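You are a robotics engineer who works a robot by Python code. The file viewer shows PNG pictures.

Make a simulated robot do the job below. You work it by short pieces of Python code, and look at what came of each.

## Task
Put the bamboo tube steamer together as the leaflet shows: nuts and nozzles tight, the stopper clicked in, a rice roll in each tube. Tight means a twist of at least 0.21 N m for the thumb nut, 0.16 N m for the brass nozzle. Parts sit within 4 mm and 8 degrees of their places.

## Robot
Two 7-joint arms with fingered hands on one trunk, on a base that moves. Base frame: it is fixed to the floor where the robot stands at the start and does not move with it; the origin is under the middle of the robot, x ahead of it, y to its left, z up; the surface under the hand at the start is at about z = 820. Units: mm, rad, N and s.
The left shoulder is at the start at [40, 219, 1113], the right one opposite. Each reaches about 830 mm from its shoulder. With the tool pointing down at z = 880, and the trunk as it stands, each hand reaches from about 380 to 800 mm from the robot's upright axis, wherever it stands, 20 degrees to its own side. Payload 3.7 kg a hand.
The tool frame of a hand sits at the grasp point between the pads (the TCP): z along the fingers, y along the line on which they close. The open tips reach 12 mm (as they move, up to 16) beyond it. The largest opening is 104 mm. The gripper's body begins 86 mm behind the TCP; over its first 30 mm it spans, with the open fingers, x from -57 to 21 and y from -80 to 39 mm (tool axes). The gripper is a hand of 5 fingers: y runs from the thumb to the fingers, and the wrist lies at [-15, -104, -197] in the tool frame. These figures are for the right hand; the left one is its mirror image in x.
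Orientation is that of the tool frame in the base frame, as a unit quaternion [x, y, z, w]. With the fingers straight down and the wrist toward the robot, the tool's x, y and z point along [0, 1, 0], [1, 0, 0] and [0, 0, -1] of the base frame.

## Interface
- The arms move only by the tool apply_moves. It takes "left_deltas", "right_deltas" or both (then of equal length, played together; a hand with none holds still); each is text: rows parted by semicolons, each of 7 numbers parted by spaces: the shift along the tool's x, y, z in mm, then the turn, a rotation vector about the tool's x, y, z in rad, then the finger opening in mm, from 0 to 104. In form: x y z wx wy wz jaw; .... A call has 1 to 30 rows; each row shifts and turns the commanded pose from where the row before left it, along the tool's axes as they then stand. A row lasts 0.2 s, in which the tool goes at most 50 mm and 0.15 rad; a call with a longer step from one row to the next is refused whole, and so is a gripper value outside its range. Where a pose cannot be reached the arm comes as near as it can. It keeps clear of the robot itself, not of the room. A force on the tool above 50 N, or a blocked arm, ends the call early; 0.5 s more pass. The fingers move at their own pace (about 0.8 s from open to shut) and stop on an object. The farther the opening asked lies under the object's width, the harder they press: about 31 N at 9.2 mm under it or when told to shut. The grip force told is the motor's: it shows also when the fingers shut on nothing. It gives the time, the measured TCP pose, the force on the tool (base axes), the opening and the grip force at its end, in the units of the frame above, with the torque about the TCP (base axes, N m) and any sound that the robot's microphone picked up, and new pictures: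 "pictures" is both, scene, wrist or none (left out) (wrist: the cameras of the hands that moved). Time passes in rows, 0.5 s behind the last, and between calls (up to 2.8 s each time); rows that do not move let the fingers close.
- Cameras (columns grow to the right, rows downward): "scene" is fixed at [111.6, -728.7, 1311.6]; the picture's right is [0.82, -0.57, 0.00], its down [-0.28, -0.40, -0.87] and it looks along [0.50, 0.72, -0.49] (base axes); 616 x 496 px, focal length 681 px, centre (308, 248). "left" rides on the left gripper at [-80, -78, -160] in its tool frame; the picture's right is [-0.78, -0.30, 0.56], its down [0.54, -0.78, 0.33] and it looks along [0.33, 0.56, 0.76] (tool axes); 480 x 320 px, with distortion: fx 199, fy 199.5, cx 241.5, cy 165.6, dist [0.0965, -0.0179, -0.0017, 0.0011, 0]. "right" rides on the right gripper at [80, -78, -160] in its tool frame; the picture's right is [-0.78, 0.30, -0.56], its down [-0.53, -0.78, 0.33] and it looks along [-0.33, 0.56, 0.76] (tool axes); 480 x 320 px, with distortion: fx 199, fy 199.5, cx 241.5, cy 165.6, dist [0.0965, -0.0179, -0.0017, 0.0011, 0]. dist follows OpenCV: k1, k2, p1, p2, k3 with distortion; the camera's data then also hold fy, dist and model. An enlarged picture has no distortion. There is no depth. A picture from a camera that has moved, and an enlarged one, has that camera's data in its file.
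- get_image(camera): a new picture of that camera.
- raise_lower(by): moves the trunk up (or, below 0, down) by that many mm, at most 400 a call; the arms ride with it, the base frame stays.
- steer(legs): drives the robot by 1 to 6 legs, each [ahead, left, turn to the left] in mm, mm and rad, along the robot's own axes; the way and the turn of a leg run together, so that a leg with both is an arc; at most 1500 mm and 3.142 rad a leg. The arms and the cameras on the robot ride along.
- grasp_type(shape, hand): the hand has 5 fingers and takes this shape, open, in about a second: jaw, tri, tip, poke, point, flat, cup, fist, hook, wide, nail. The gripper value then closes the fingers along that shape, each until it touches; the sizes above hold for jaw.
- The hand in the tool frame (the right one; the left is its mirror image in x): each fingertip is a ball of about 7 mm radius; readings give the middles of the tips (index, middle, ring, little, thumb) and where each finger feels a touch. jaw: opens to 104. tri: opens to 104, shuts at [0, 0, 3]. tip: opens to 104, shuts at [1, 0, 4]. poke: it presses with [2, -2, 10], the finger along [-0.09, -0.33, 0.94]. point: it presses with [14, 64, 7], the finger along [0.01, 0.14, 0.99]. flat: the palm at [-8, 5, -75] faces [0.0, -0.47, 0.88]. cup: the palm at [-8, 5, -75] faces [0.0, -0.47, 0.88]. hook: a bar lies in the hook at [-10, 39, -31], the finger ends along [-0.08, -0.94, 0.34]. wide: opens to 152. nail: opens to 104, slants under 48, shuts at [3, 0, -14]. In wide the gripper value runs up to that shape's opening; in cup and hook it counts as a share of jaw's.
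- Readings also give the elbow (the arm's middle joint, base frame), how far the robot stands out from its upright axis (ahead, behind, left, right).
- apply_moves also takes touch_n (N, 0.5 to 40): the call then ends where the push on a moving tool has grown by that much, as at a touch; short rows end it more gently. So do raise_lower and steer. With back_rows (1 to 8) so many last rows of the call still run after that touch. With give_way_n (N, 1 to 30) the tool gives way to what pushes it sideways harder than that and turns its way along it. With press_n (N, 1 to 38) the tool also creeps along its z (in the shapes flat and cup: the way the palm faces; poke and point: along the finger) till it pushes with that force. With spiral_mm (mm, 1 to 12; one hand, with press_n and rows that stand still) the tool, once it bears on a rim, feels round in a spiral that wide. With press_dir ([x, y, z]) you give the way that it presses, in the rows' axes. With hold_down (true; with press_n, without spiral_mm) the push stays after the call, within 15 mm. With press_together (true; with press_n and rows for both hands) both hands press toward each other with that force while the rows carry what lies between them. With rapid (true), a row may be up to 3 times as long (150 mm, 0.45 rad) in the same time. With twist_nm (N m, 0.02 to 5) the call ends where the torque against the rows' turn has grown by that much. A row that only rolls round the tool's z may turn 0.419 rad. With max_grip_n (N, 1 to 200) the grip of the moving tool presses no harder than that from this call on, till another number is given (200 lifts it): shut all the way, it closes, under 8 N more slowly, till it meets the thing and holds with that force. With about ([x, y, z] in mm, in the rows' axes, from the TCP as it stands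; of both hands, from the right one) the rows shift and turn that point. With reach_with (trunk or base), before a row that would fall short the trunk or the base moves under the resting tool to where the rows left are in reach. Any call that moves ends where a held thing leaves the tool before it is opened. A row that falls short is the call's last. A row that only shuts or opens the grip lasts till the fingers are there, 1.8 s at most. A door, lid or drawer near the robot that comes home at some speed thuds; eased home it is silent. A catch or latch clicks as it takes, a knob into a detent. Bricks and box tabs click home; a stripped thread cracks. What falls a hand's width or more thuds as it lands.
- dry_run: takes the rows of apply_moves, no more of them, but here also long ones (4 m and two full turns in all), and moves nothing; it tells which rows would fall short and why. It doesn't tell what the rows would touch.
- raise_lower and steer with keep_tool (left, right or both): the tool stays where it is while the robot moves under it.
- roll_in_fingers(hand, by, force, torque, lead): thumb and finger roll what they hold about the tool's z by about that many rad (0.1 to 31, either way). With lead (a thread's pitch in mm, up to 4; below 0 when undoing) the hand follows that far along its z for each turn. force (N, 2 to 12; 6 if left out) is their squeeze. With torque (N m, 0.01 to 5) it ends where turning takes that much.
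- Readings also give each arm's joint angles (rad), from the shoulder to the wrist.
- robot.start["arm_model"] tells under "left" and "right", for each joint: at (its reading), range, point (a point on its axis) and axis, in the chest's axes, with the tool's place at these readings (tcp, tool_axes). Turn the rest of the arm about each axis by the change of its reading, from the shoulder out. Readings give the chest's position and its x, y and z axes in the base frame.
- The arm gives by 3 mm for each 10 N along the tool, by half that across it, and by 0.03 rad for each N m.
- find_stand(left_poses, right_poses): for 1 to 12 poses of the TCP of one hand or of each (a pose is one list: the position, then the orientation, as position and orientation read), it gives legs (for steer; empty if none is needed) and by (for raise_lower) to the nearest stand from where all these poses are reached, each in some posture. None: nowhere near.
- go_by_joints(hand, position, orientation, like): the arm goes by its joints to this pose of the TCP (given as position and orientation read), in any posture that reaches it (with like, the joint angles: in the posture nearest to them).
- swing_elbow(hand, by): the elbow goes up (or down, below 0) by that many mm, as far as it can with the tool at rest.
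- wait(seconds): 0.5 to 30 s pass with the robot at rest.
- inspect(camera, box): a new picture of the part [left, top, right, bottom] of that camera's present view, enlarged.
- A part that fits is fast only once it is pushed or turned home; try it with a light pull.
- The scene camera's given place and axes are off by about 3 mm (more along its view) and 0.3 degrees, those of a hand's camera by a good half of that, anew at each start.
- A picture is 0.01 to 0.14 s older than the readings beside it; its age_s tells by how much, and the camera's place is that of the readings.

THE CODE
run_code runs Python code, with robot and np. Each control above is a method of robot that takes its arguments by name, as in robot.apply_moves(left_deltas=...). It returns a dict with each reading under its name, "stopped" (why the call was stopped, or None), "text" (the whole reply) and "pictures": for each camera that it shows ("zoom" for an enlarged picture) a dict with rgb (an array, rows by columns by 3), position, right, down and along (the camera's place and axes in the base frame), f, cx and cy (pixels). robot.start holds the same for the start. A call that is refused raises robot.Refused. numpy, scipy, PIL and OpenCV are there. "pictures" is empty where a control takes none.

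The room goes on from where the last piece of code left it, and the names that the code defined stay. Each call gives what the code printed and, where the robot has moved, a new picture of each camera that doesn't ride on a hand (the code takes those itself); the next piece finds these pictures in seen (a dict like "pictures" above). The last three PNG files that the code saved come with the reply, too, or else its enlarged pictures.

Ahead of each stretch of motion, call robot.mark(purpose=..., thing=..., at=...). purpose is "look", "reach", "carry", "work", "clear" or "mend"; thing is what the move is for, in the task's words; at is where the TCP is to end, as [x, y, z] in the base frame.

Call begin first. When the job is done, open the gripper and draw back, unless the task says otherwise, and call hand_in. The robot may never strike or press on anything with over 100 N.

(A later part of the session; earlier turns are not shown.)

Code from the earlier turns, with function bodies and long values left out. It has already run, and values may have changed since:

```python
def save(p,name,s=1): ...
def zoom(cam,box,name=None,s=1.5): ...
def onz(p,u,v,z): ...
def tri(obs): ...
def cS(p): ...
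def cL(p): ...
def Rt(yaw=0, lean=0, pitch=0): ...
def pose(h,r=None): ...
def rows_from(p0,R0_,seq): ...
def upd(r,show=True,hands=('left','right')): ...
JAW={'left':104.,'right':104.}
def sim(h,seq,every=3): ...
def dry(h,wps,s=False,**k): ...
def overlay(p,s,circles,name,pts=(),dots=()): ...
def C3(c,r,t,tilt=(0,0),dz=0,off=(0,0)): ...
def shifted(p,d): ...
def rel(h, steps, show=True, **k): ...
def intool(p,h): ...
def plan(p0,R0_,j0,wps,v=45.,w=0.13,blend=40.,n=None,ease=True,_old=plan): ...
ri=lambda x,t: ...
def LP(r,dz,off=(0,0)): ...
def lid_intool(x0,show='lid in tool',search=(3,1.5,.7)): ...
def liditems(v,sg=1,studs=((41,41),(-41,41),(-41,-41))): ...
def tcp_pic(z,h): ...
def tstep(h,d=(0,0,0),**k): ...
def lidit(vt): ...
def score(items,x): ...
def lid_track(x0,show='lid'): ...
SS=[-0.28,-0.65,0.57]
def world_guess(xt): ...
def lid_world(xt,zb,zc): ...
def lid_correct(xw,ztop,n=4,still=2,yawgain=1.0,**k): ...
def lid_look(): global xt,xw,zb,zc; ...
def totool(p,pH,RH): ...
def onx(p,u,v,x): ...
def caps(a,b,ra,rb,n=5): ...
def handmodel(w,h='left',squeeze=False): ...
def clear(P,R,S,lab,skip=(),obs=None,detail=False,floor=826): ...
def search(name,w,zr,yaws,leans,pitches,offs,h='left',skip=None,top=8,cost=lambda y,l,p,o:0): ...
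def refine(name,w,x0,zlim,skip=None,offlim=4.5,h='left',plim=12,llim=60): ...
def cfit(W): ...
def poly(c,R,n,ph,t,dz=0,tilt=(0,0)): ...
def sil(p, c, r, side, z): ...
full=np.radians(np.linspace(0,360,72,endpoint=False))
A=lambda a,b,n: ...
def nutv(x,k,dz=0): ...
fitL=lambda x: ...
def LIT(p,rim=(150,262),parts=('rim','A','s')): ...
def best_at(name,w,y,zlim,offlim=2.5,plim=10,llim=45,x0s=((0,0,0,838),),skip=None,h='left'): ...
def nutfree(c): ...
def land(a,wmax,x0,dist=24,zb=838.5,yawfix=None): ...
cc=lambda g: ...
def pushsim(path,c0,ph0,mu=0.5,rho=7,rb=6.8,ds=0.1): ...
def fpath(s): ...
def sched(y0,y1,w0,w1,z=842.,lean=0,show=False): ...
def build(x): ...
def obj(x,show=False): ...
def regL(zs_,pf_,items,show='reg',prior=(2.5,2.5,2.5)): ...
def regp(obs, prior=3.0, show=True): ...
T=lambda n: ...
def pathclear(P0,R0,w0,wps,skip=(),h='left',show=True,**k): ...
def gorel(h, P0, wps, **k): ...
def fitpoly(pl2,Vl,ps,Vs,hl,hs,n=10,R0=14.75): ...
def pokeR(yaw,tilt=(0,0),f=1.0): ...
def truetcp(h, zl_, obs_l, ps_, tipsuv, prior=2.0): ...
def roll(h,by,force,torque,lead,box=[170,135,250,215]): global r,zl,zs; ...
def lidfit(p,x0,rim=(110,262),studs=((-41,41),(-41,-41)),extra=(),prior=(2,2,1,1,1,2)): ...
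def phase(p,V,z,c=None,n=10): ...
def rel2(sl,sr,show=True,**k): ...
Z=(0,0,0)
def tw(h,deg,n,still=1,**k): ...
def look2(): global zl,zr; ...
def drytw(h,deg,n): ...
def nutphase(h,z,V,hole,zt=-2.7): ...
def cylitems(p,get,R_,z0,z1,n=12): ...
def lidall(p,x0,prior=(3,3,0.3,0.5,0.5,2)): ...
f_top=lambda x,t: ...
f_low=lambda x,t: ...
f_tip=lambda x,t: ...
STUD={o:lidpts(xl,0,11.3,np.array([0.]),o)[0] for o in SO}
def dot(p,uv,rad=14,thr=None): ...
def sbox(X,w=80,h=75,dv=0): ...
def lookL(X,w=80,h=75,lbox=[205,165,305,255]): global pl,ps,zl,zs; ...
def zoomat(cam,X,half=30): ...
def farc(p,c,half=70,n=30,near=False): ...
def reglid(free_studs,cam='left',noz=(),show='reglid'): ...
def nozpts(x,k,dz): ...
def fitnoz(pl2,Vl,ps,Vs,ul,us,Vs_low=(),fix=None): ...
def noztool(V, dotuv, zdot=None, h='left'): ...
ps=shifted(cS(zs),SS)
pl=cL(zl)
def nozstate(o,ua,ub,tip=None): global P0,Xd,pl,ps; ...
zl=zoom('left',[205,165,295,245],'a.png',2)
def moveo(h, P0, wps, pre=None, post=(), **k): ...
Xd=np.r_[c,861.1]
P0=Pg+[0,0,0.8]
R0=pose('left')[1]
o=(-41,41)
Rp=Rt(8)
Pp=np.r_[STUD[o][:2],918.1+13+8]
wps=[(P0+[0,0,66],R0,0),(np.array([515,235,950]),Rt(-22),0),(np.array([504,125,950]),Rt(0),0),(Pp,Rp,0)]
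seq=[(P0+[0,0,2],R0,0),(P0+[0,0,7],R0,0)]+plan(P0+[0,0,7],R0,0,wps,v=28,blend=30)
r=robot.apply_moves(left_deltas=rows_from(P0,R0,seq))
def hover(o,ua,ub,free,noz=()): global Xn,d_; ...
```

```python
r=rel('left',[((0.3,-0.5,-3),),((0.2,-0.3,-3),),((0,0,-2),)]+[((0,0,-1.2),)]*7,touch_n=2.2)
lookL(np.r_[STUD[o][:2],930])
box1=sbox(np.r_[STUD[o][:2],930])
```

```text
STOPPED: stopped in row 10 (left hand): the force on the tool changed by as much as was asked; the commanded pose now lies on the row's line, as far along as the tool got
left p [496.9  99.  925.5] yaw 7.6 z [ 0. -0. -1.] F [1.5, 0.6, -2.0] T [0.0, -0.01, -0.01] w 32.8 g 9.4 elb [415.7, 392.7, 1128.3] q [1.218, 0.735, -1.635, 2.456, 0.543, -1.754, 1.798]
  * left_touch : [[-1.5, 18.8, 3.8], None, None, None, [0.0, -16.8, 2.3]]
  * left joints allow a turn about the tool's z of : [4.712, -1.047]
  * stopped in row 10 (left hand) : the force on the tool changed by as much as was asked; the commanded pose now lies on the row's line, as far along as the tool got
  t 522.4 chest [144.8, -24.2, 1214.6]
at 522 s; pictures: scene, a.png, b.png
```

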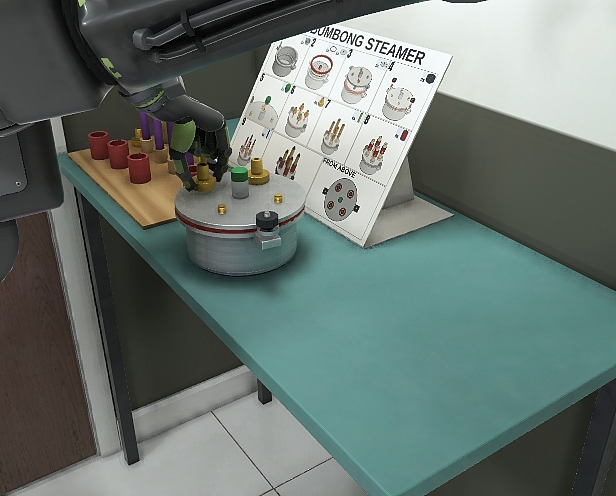

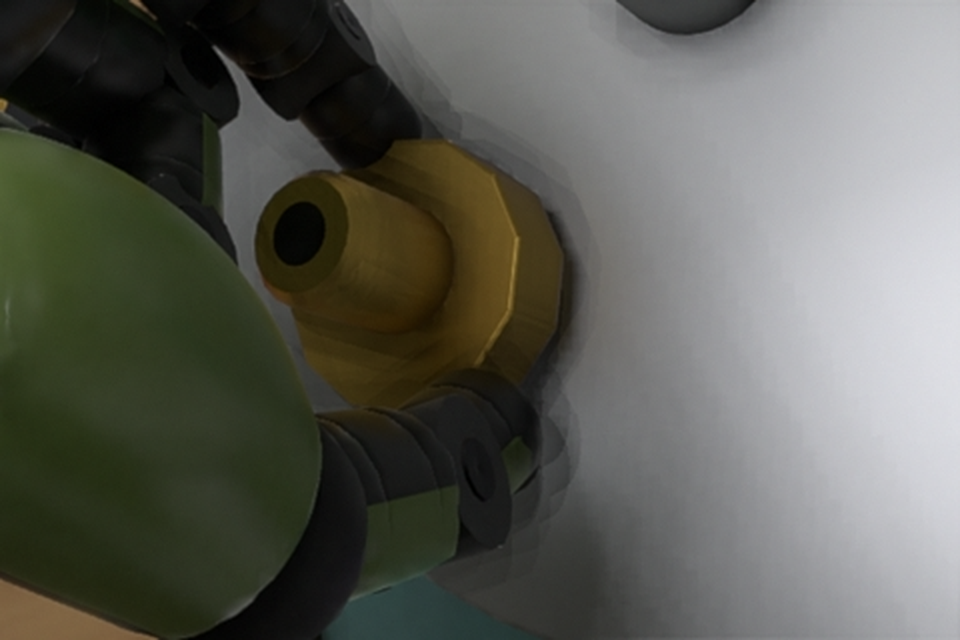

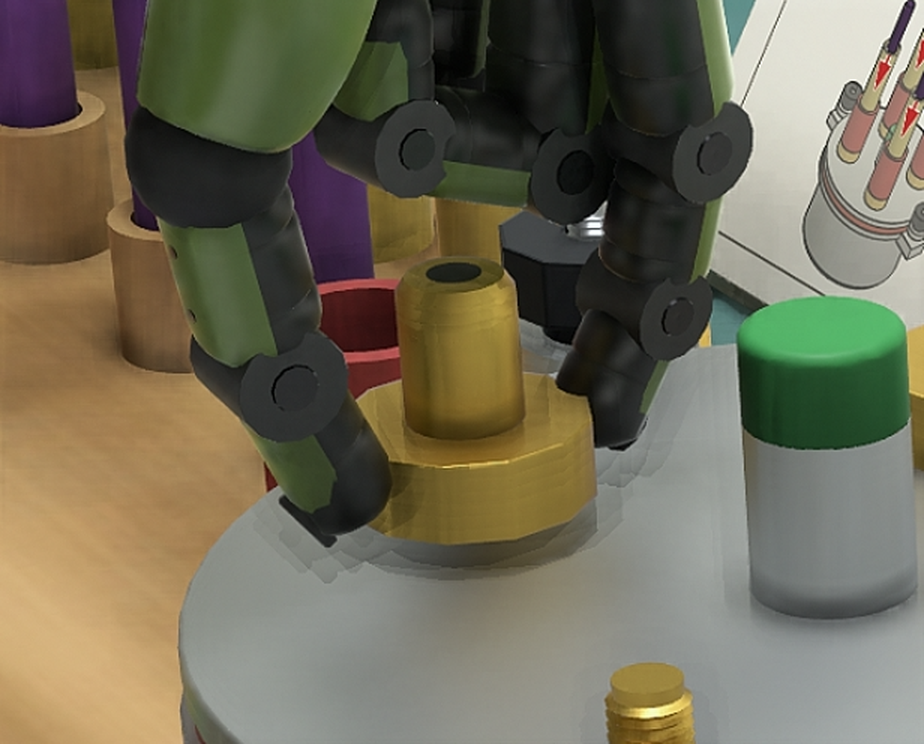

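```python
dt=nozstate(o,(299,233),(454,272),(4,345,485))
robot.mark(purpose='work',thing='brass nozzle',at=[*STUD[o][:2].round(1).tolist(),920])
roll('left',17,6,0.06,1.7,box1)
```

```text
dot by scene [497.9   98.17 946.59] off axis [ 0.03 -0.02]
true tcp [497.43  99.05 923.49] d [ 0.48  1.17 -2.17] res [0.08 0.18 0.39 0.08]
dot in tool [ -0.98   0.32 -23.1 ]
STOPPED: the twist at the wrist rose to the torque asked for
left p [495.4  98.2 922.4] yaw 7.7 z [ 0. -0. -1.] F [-0.2, 0.2, -0.9] T [0.0, -0.05, 0.0] w 32.5 g 0.1 elb [415.7, 393.4, 1127.7] q [1.211, 0.733, -1.641, 2.45, 0.532, -1.749, 1.799]
  * fingers rolled : 13.945
  * strokes : 20
  t 562.3 chest [144.2, -24.5, 1214.6]
[-10.8, 24.8, 3.4] [9.9, -23.8, 3.8]
.0]]
fingers rolled: 13.945
strokes: 20
stopped: the twist at the wrist rose to the torque asked for
at 563 s; pictures: scene, a.png, b.png
```

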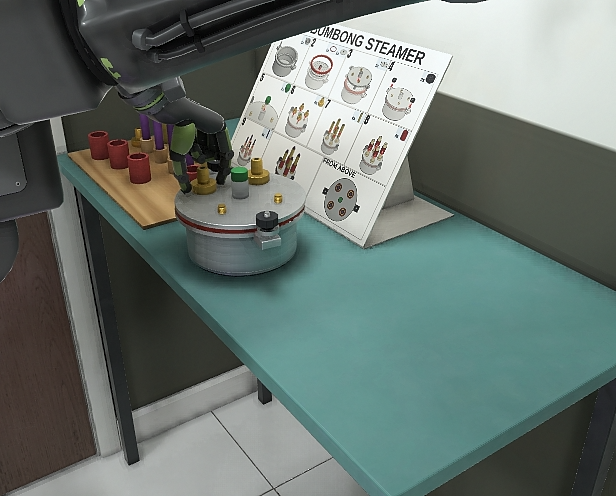

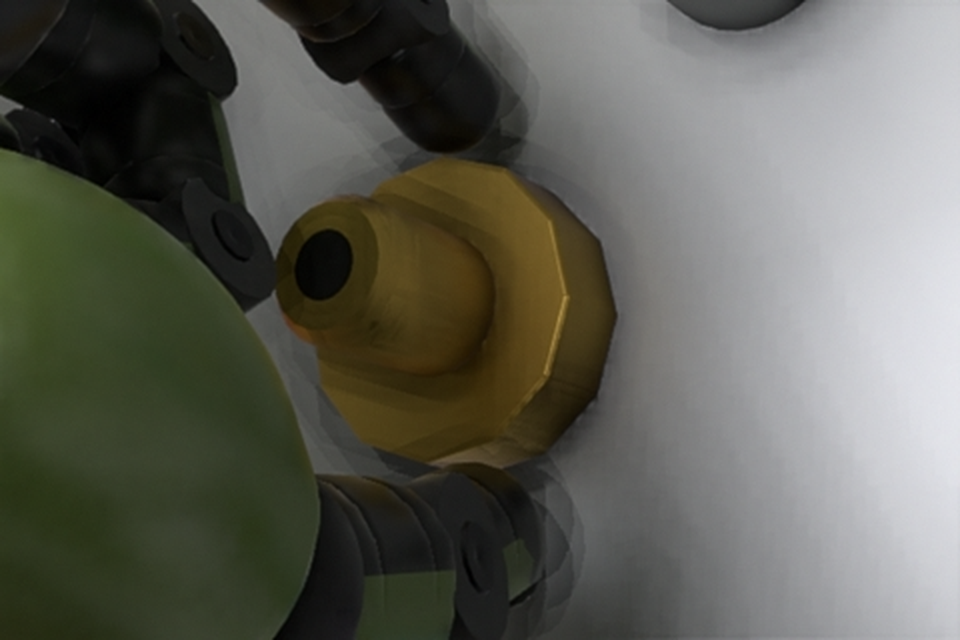

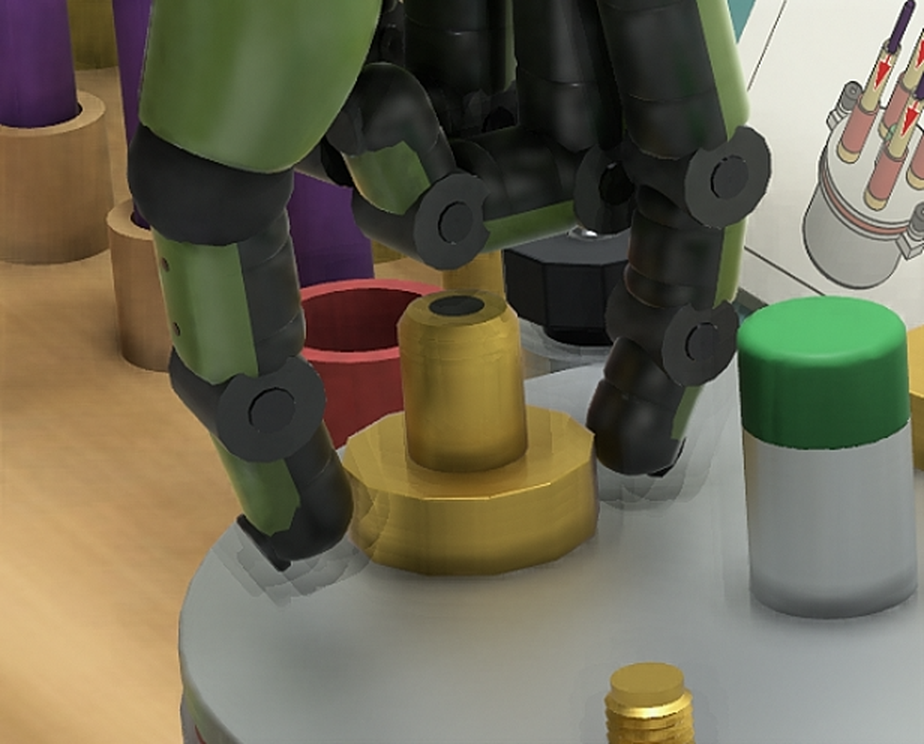

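```python
dt=nozstate(o,(324,264),(457,305),(0,630,431))
zt=Xd[2]-22.2
plc=shifted(pl,P0-tcp_pic(zl,'left'))
_,ph1=phase(plc,np.array([(443,157),(503,167),(551,218),(568,296),(549,376)])/2,zt,Xd[:2],12)
_,ph2=phase(ps,np.array([(361,484),(420,498),(492,497),(558,481),(595,455)])/1.5,zt,Xd[:2],12)
for y in (25,15,5,-5,-15,-25,-35):
    S,lab=handmodel(33,'left',True); R_=Rt(y); P=np.r_[Xd[:2],919]+R_.apply([0.5,0,0])
    print(y,clear(P,R_,S,lab,skip=('pot',),detail=True,floor=820)[:2])
```

```text
dot failed 12743
dot by scene [497.92  98.17 941.53] off axis [ 0.05 -0.02]
true tcp [495.43  97.31 922.83] d [-1.57 -0.92  0.56] res [0.07 0.31 0.68 0.07]
dot in tool [  0.49   2.53 -18.7 ]
centre [497.33  98.45] R 18.8 vertex phase 12.0 [12. 13. 12. 11. 12.]
centre [498.35  99.08] R 19.2 vertex phase 14.0 [ 9. 11. 14. 17. 19.]
25 [('earA', 'index', 23.5), ('F4141', 'index', 32.8)]
15 [('earA', 'ring', 26.1), ('F4141', 'index', 28.8)]
5 [('earA', 'ring', 24.6), ('F4141', 'index', 25.8)]
-5 [('STP', 'index', 22.0), ('F4141', 'index', 24.3)]
-15 [('STP', 'index', 15.4), ('F4141', 'index', 24.3)]
-25 [('STP', 'index', 9.2), ('F4141', 'index', 25.9)]
-35 [('STP', 'index', 4.1), ('F4141', 'index', 28.9)]
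at 563 s; pictures: none, as the robot has not moved
```

```python
ul=dot(pl,(324/2,264/2))
d_,pics=reglid([(-41,-41),(41,-41)],noz=[(41,41)],show=None); P=tcp_pic(zl,'left')+d_; print(P,d_,pose('left')[1].inv().apply(Xd-P))
pt=intool(pl,'left')
for z in(-20,-21,-22,-23): print(z,onz(pt,*ul,z))
```

```text
dot failed 12743
[496.16  98.18 921.61] [-0.84 -0.05 -0.66] [ -0.27   1.69 -19.92]
-20 [  2.4    1.76 -20.  ]
-21 [  1.81   1.19 -21.  ]
-22 [  1.22   0.62 -22.  ]
-23 [  0.63   0.05 -23.  ]
at 563 s; pictures: 629_zoom.png, 631_zoom.png, 633_zoom.png
```

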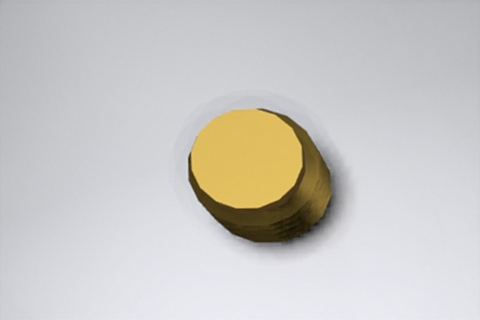

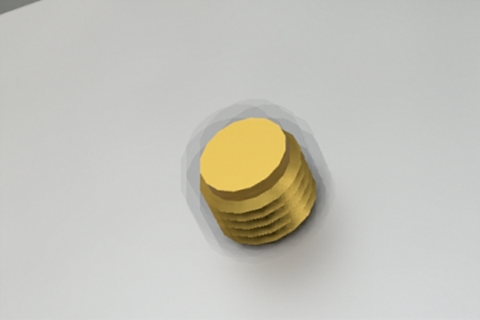

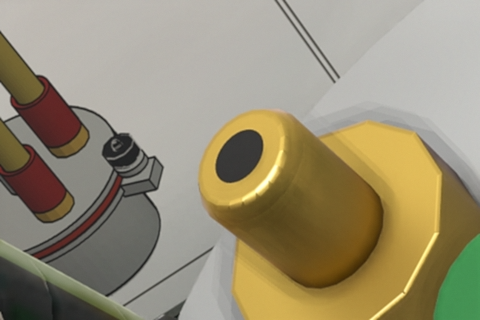

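```python
R=pose('left')[1]; d=R.apply([0.6,1.3,0])+[0,0,-2.2]; w=np.radians([0,0,-9.7])
JAW['left']=38
r=rel('left',[(d*0.5,w*0.5,42),(d*0.5,w*0.5,42),(Z,None,42),(Z,None,0),(Z,None,0)],max_grip_n=16)
print(r['left_fingertips'])
zl=zoom('left',[205,165,295,245],'a.png',2); zs=zoom('scene',box1,'b.png',1.5)
drytw('left',33,11)
```

```text
left p [497.2  97.6 920.6] yaw -1.9 z [ 0.   -0.01 -1.  ] F [-0.1, -0.2, 0.9] T [0.0, 0.01, -0.02] w 25.0 g 15.9 elb [402.8, 409.7, 1133.3] q [1.223, 0.813, -1.662, 2.461, 0.503, -1.583, 1.641]
  * left_mean force : [-0.39, 0.62, 1.77]
  * left_touch : [[-1.6, 17.5, 3.7], None, None, None, [0.0, -17.2, 3.2]]
  * right_mean force : [0.01, -0.02, 0.02]
  * left joints allow a turn about the tool's z of : [4.538, -1.222]
  t 564.9 chest [144.0, -24.2, 1214.6]
[[-1.7, 18.7, 3.7], [9.3, -3.5, -53.9], [25.7, -7.8, -62.6], [36.4, -6.9, -67.4], [1.1, -19.6, 2.5]]
every row is in reach
   0 [497.  98. 921.] e0.0 elb [ 396.  416. 1138.] [ 1.23  0.84 -1.67  2.46  0.5  -1.52  1.59]
   4 [497.  98. 921.] e0.0 elb [ 379.  435. 1151.] [ 1.26  0.93 -1.7   2.46  0.52 -1.31  1.38]
   8 [497.  98. 921.] e0.0 elb [ 364.  449. 1163.] [ 1.3   1.   -1.72  2.43  0.6  -1.1   1.15]
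   10 [497.  98. 921.] e0.0 elb [ 359.  453. 1169.] [ 1.33  1.03 -1.74  2.41  0.65 -1.    1.02]
at 565 s; pictures: scene, a.png, b.png
```

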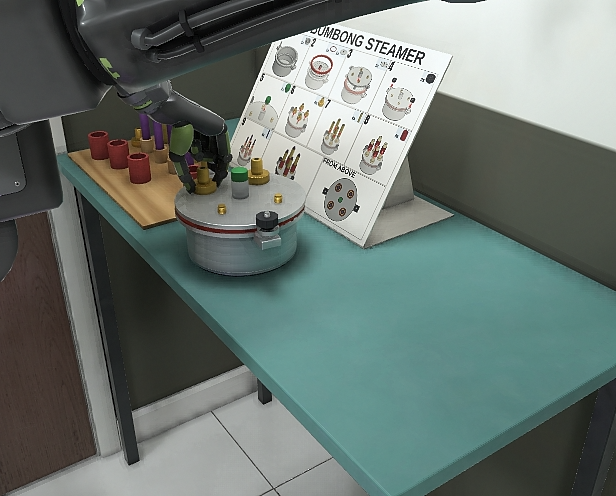

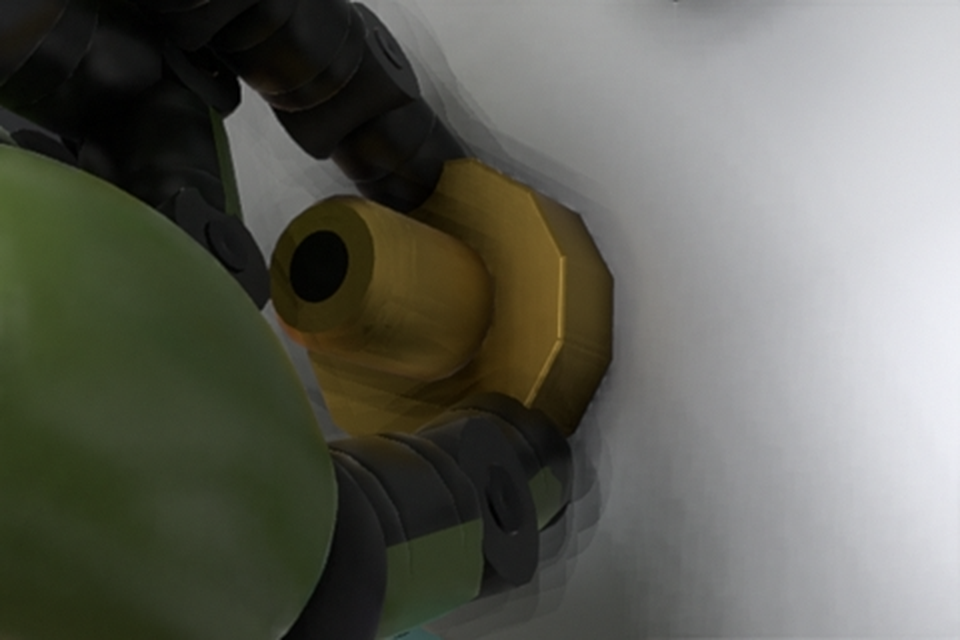

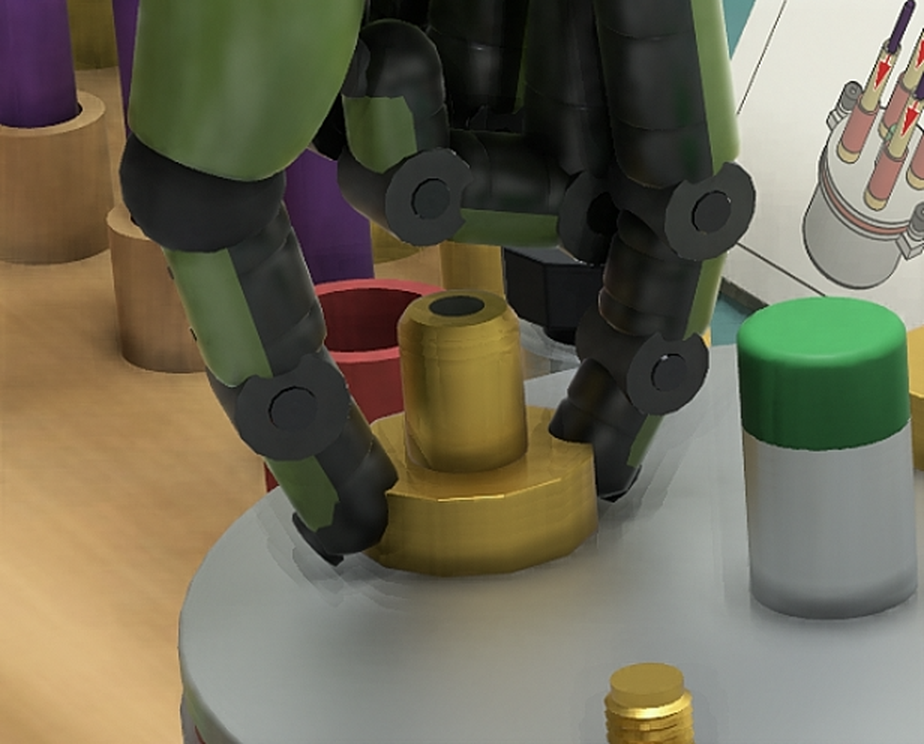

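```python
r=tw('left',30,10,1,twist_nm=0.22)
zl=zoom('left',[205,165,295,245],'a.png',2); zs=zoom('scene',box1,'b.png',1.5)
```

```text
left p [498.   99.8 920.1] yaw -31.7 z [ 0.  0. -1.] F [-1.9, 2.2, 0.3] T [-0.01, -0.03, 0.03] w 21.4 g 16.1 elb [362.4, 452.8, 1162.8] q [1.321, 1.007, -1.724, 2.424, 0.637, -1.073, 1.086]
  * left_touch : [[0.2, 17.4, 4.0], None, None, None, [-2.1, -17.4, 3.3]]
  * left joints allow a turn about the tool's z of : [4.014, -1.745]
  t 568.0 chest [144.4, -24.0, 1213.1]
tips [0.1, 17.5, 4.0] [-3.1, -18.0, 2.5]
at 568 s; pictures: scene, a.png, b.png
```

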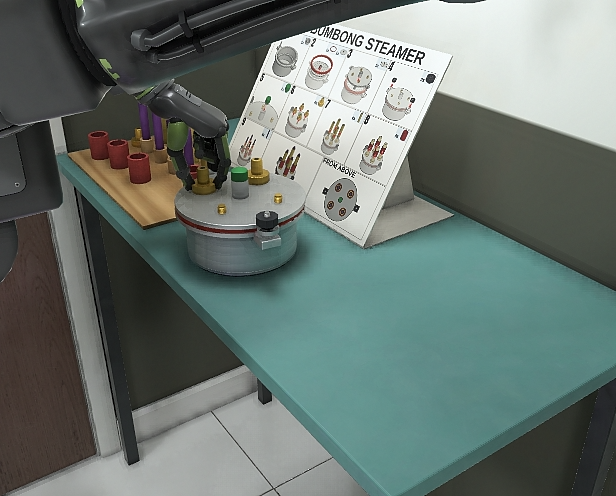

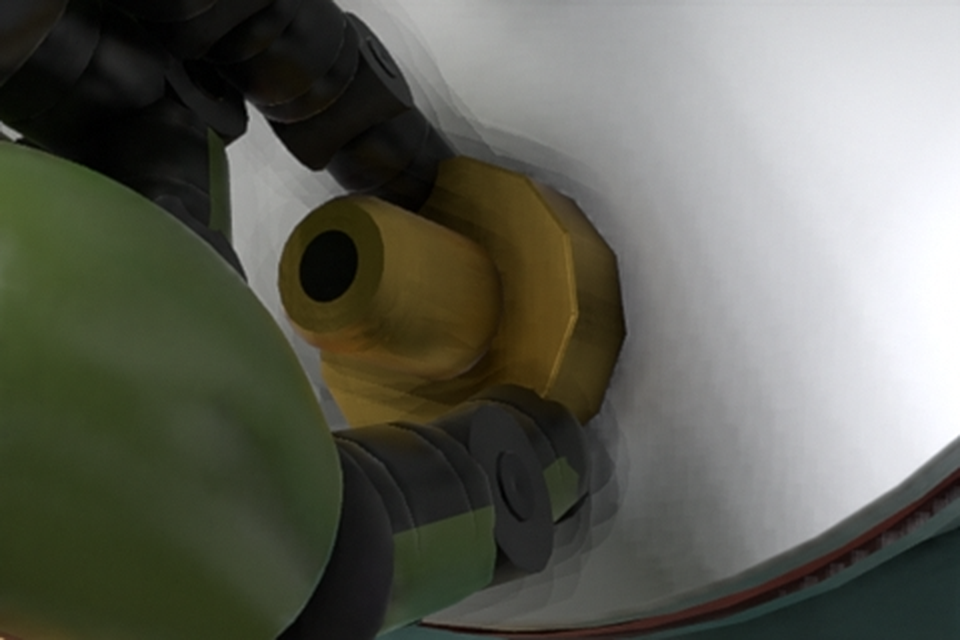

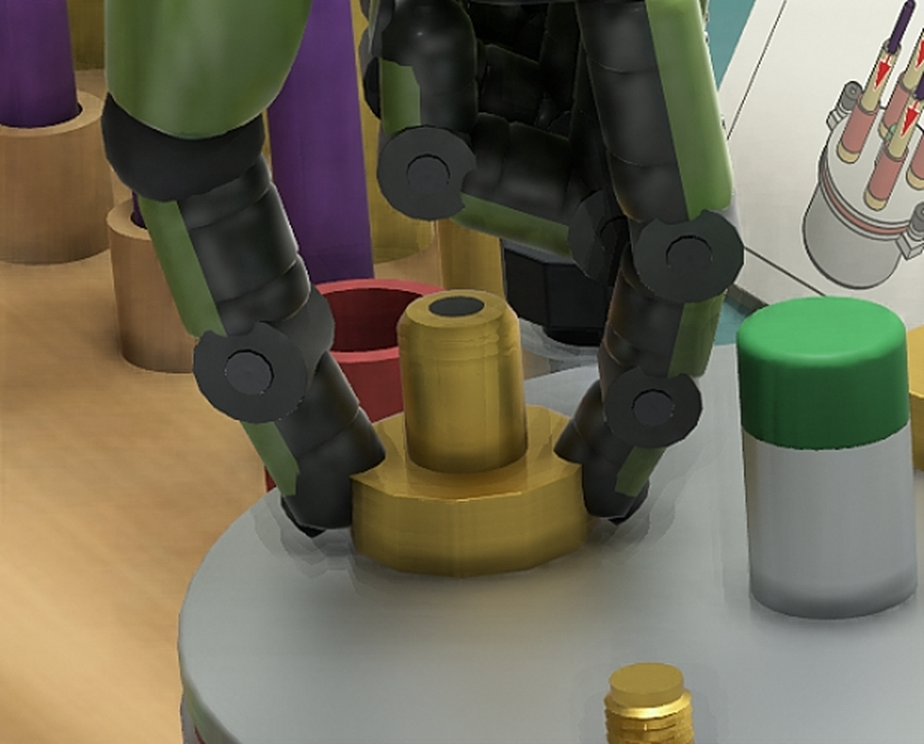

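```python
print(r['text'])
ps=shifted(cS(zs),SS); pl=cL(zl)
d_,pics=reglid([(-41,-41),(41,-41)],show=None); plc=shifted(pl,d_); P=tcp_pic(zl,'left')+d_; print(P,d_,pose('left')[1].inv().apply(Xd-P))
phase(plc,np.array([(528,178),(569,233),(576,315),(552,390)])/2,zt,Xd[:2],12)
phase(ps,np.array([(394,495),(461,500),(531,491)])/1.5,zt,Xd[:2],12)
z2=zoom('scene',sbox(np.r_[STUD[o][:2],920],40,36),'b.png',1.5)
z3=zoom('scene',sbox(np.r_[STUD[(41,41)][:2],920],40,36),'c.png',1.5)
```

```text
time_s: 568.0
left_position: [498.0, 99.8, 920.1]
left_orientation: [0.873, 0.487, 0.001, 0.0]
left_ft_force: [-1.9, 2.2, 0.3]
left_wrist_torque: [-0.01, -0.03, 0.03]
left_gripper_width: 21.4
left_grasp_force: 16.1
left_shape: tip
left_fingertips: [[0.1, 17.5, 4.0], [9.1, -2.2, -59.2], [26.4, -4.2, -64.7], [36.6, -5.3, -70.6], [-3.1, -18.0, 2.5]]
left_touch: [[0.2, 17.4, 4.0], -, -, -, [-2.1, -17.4, 3.3]]
left_joint angles: [1.321, 1.007, -1.724, 2.424, 0.637, -1.073, 1.086]
left_elbow: [362.4, 452.8, 1162.8]
right_position: [601.7, -150.2, 1269.4]
right_orientation: [0.61, 0.793, 0.0, -0.002]
right_ft_force: [0.2, -0.5, -0.4]
right_wrist_torque: [0.01, 0.0, 0.04]
right_gripper_width: 34.3
right_grasp_force: 0.0
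right_shape: tip
right_fingertips: [[0.3, 25.4, 3.6], [-9.2, -3.7, -47.2], [-25.7, -6.9, -54.1], [-36.1, -7.8, -62.3], [0.0, -26.1, 3.5]]
right_joint angles: [1.864, 0.651, -1.066, 1.799, -1.695, 1.773, -2.283]
right_elbow: [430.1, -420.0, 1302.1]
left joints allow a turn about the tool's z of: [4.014, -1.745]
trunk travel left (down, up): [-452.0, 20.0]
robot x, y, heading: [144.3, -24.5, -0.007]
stands out: [507.0, 306.0, 543.0, 472.0]
chest position: [144.4, -24.0, 1213.1]
chest axes: [[1.0, -0.0014, -0.0018], [0.0014, 1.0, -0.0006], [0.0018, 0.0006, 1.0]]
[499.4  100.02 918.98] [ 0.59  0.23 -0.62] [ -2.33  -0.32 -22.56]
centre [497.9   98.46] R 18.4 vertex phase -3.3 [25. 26. 26. 29.]
centre [499.1   99.92] R 20.4 vertex phase 0.3 [29.  0.  2.]
at 568 s; pictures: b.png, c.png
```

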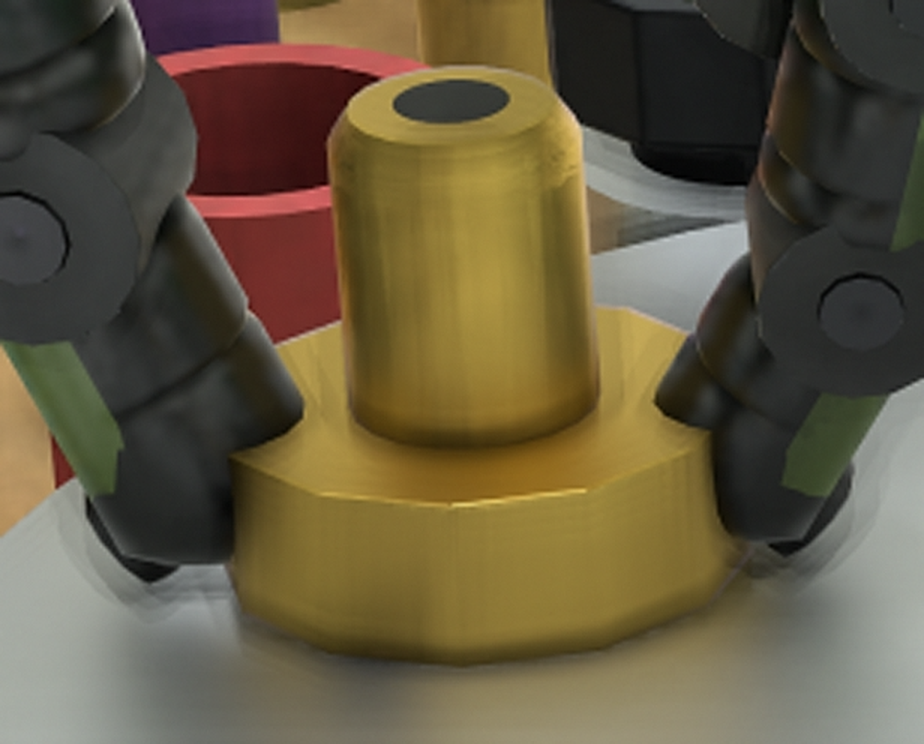

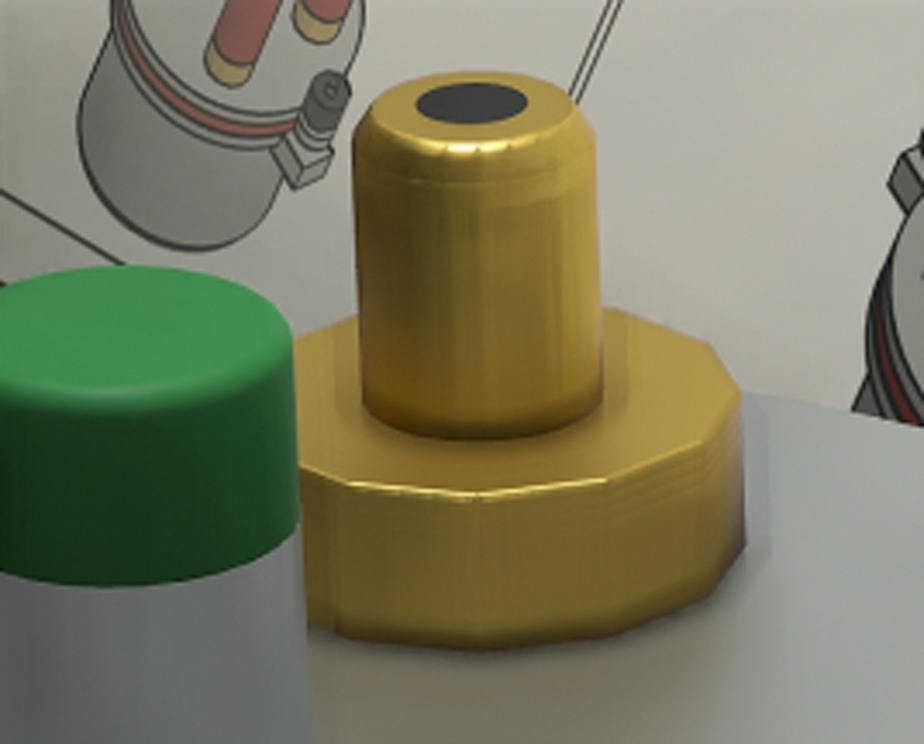

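```python
cprev=onz(plc,318/2,265/2,Xd[2]); cnow=onz(plc,328/2,265/2,Xd[2]); print(cprev,cnow,Xd)
_,php=phase(plc,np.array([(532,197),(562,257),(560,343),(528,403)])/2,zt,cprev[:2],12); print('phase after pinch',php+29.8)
_,phn=phase(plc,np.array([(528,178),(569,233),(576,315),(552,390)])/2,zt,cnow[:2],12)
cp2=onz(plc,324/2,264/2,Xd[2]+2.2)
_,php=phase(plc,np.array([(443,157),(503,167),(551,218),(568,296),(549,376)])/2,zt+2.2,cp2[:2],12); print('phase after roll',php+39.4)
r=robot.wait(seconds=1.0); upd(r,hands=('left',)); print(r['left_fingertips'])
```

```text
[499.33  99.15 941.53] [498.14  98.48 941.53] [497.87  98.19 941.53]
centre [498.12  98.61] R 17.1 vertex phase -12.2 [15. 17. 17. 23.]
phase after pinch 17.602889184208205
centre [497.9   98.46] R 18.4 vertex phase -3.2 [25. 26. 27. 30.]
centre [497.44  98.64] R 18.0 vertex phase 4.3 [4. 6. 5. 3. 4.]
phase after roll 43.711161646337345
left p [498.   99.7 920.1] yaw -31.7 z [ 0. -0. -1.] F [-2.1, 1.2, -0.1] T [-0.01, 0.01, 0.07] w 21.4 g 15.8 elb [362.4, 452.8, 1162.8] q [1.319, 1.007, -1.723, 2.424, 0.637, -1.073, 1.086]
  * left_mean force : [-1.71, 1.6, -0.05]
  * left_touch : [[-0.3, 18.1, 4.1], None, None, None, [-2.1, -18.9, 3.1]]
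  * right_mean force : [-0.12, -0.17, 0.06]
  t 569.0 chest [144.4, -23.9, 1213.1]
[[0.1, 17.5, 4.0], [9.1, -2.2, -59.2], [26.4, -4.2, -64.7], [36.6, -5.3, -70.6], [-3.1, -18.0, 2.5]]
at 569 s; pictures: scene
```

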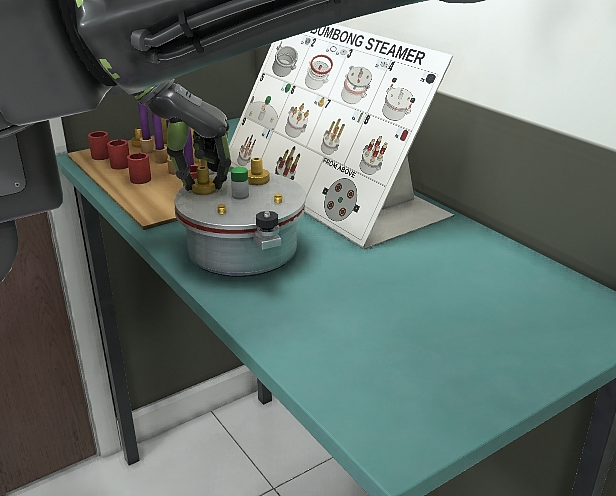

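```python
P0=np.array([499.4,100.0,919.0]); R0=pose('left')[1]
Rn=Rt(12); Pn=np.r_[STUD[o][:2],919.3]+Rn.apply([0.5,0,0])
for w in (38,40,42):
    S,lab=handmodel(w,'left'); print(w,clear(P0,R0,S,lab,skip=('pot',),detail=True,floor=820)[:2])
seq,m=pathclear(P0,R0,40,[(Pn,Rn,44)],skip=('pot',),v=10)
sim('left',seq,every=2)
```

```text
38 [('STP', 'index', 6.2), ('F4141', 'index', 24.7)]
40 [('STP', 'index', 5.9), ('F4141', 'index', 24.0)]
42 [('STP', 'index', 5.6), ('F4141', 'index', 23.3)]
[499.3  99.9 919. ] yaw -29 40 [('STP', 'index', 7.3), ('F4141', 'index', 22.7), ('earA', 'little', 28.4)]
[499.1  99.7 919.1] yaw -23 41 [('STP', 'index', 10.7), ('F4141', 'index', 21.1), ('Z4141', 'index', 26.7)]
[498.8  99.5 919.1] yaw -16 41 [('STP', 'index', 15.2), ('F4141', 'index', 19.8), ('Z4141', 'index', 24.8)]
[498.6  99.3 919.2] yaw -9 42 [('F4141', 'index', 19.4), ('STP', 'index', 20.0), ('Z4141', 'index', 23.9)]
[498.3  99.1 919.2] yaw -2 43 [('F4141', 'index', 19.9), ('Z4141', 'index', 24.2), ('earA', 'ring', 24.3)]
[498.   98.9 919.3] yaw 5 43 [('F4141', 'index', 21.4), ('earA', 'ring', 24.6), ('Z4141', 'index', 25.7)]
[497.9  98.7 919.3] yaw 10 44 [('F4141', 'index', 22.8), ('earA', 'ring', 25.2), ('Z4141', 'index', 27.3)]
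[497.8  98.7 919.3] yaw 12 44 [('F4141', 'index', 23.7), ('earA', 'middle', 24.8), ('Z4141', 'index', 28.2)]
   0 [499. 100. 919.] e0.2 elb [ 364.  449. 1162.] [ 1.3   1.   -1.72  2.42  0.61 -1.1   1.14]
   2 [499. 100. 919.] e0.0 elb [ 380.  434. 1149.] [ 1.26  0.92 -1.69  2.45  0.53 -1.32  1.38]
   4 [498.  99. 919.] e0.0 elb [ 401.  411. 1134.] [ 1.22  0.82 -1.66  2.45  0.51 -1.57  1.63]
   6 [498.  99. 919.] e0.0 elb [ 416.  389. 1121.] [ 1.19  0.73 -1.63  2.43  0.53 -1.77  1.82]
   7 [498.  99. 919.] e0.1 elb [ 419.  384. 1118.] [ 1.19  0.71 -1.62  2.43  0.53 -1.8   1.85]
at 569 s; pictures: none, as the robot has not moved
```

```python
w=np.radians([0,0,43.7])/6
r=rel('left',[(Z,None,42)]+[((-0.05,-0.05,0.05),w,42)]*6)
zl=zoom('left',[205,165,295,245],'a.png',2); zs=zoom('scene',box1,'b.png',1.5); ps=shifted(cS(zs),SS); pl=cL(zl)
d_,pics=reglid([(-41,-41),(41,-41)],noz=[(41,41)],show=None); plc=shifted(pl,d_); P=tcp_pic(zl,'left')+d_; print(P,d_,pose('left')[1].inv().apply(Xd-P))
save(zl,'a.png',2); save(zs,'b.png',1.5)
```

```text
left p [496.6  96.4 921.4] yaw 11.8 z [ 0.   -0.01 -1.  ] F [-0.7, -0.1, -0.4] T [-0.01, -0.03, -0.01] w 42.4 g 0.0 elb [420.7, 382.9, 1119.4] q [1.197, 0.705, -1.628, 2.436, 0.536, -1.806, 1.859]
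  * left joints allow a turn about the tool's z of : [4.887, -1.047]
  t 571.9 chest [145.1, -25.5, 1212.4]
[497.05  98.14 919.96] [-0.47  0.78  0.41] [ -0.25   0.86 -21.56]
at 572 s; pictures: scene, a.png, b.png
```

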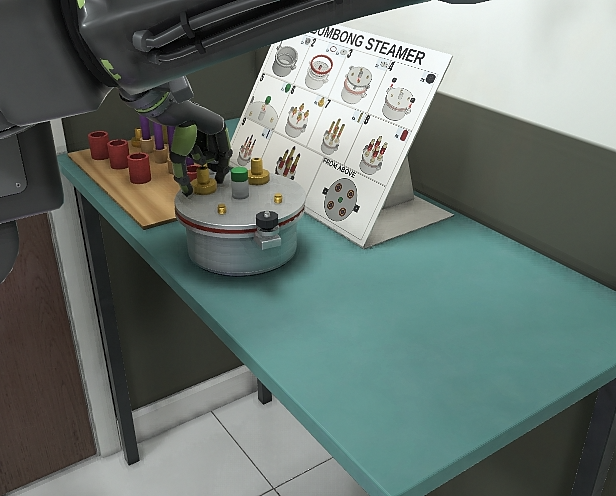

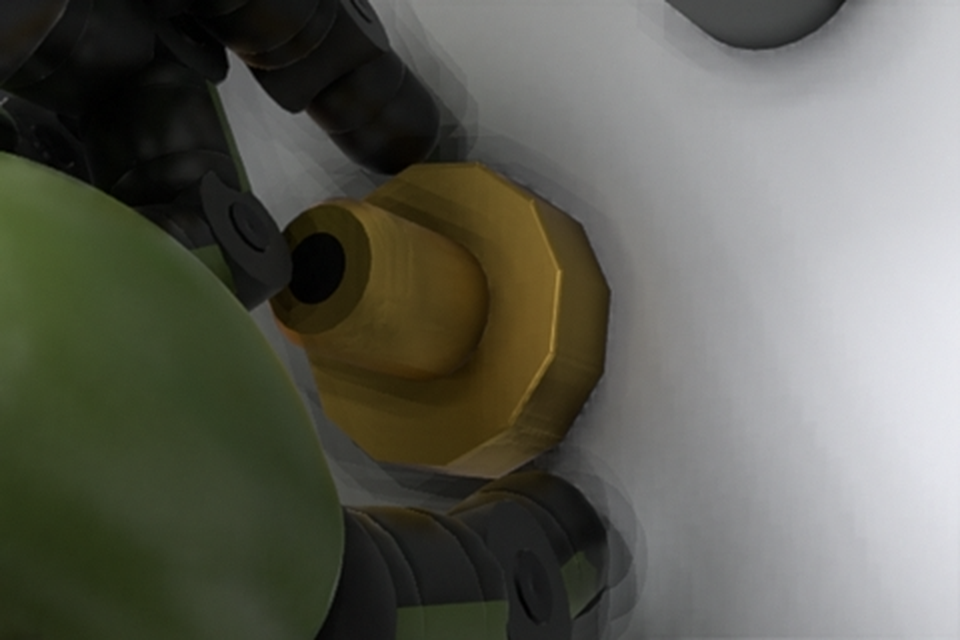

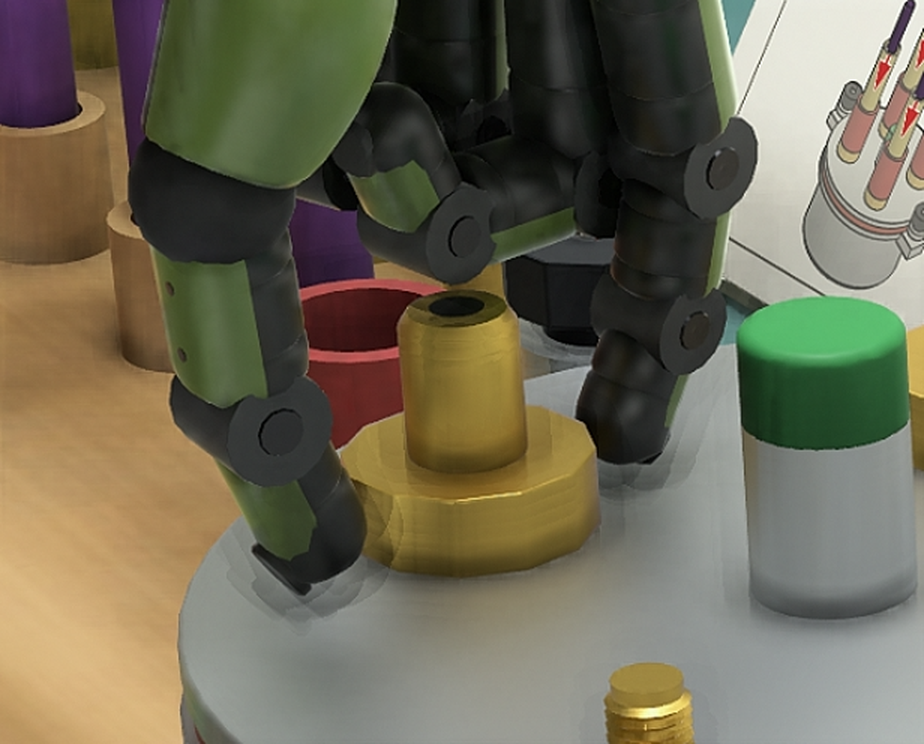

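```python
def pinchtwist(h,pre,deg,n,grip=16,nm=0.22):
    rows=list(pre)+['0 0 0 0 0 0 0']*2+['0 0 0 0 0 %.5f 0'%(np.radians(deg)/n)]*n
    r=robot.apply_moves(**{h+'_deltas':'; '.join(rows)},max_grip_n=grip,twist_nm=nm); JAW[h]=0; upd(r,hands=(h,)); print('tips',r[h+'_fingertips'][0],r[h+'_fingertips'][4]); return r
r=pinchtwist('left',['0.2 0.5 0.6 0 0 0 42'],45,15)
zl=zoom('left',[205,165,295,245],'a.png',2); zs=zoom('scene',box1,'b.png',1.5)
```

```text
STOPPED: stopped in row 10 (left hand): the torque grew by the amount asked; the commanded pose is now the measured one
left p [496.6  99.4 921.1] yaw -5.4 z [ 0.  0. -1.] F [0.6, 0.5, 0.1] T [-0.01, 0.0, 0.21] w 25.2 g 16.1 elb [397.0, 417.9, 1141.4] q [1.255, 0.84, -1.682, 2.468, 0.518, -1.525, 1.588]
  * left_touch : [[-0.1, 17.8, 3.8], None, None, None, [-3.0, -16.6, 3.5]]
  * left joints allow a turn about the tool's z of : [4.538, -1.222]
  * stopped in row 10 (left hand) : the torque grew by the amount asked; the commanded pose is now the measured one
  t 575.8 chest [145.5, -25.2, 1212.1]
tips [0.3, 18.6, 3.8] [-3.2, -19.0, 2.7]
at 576 s; pictures: scene, a.png, b.png
```

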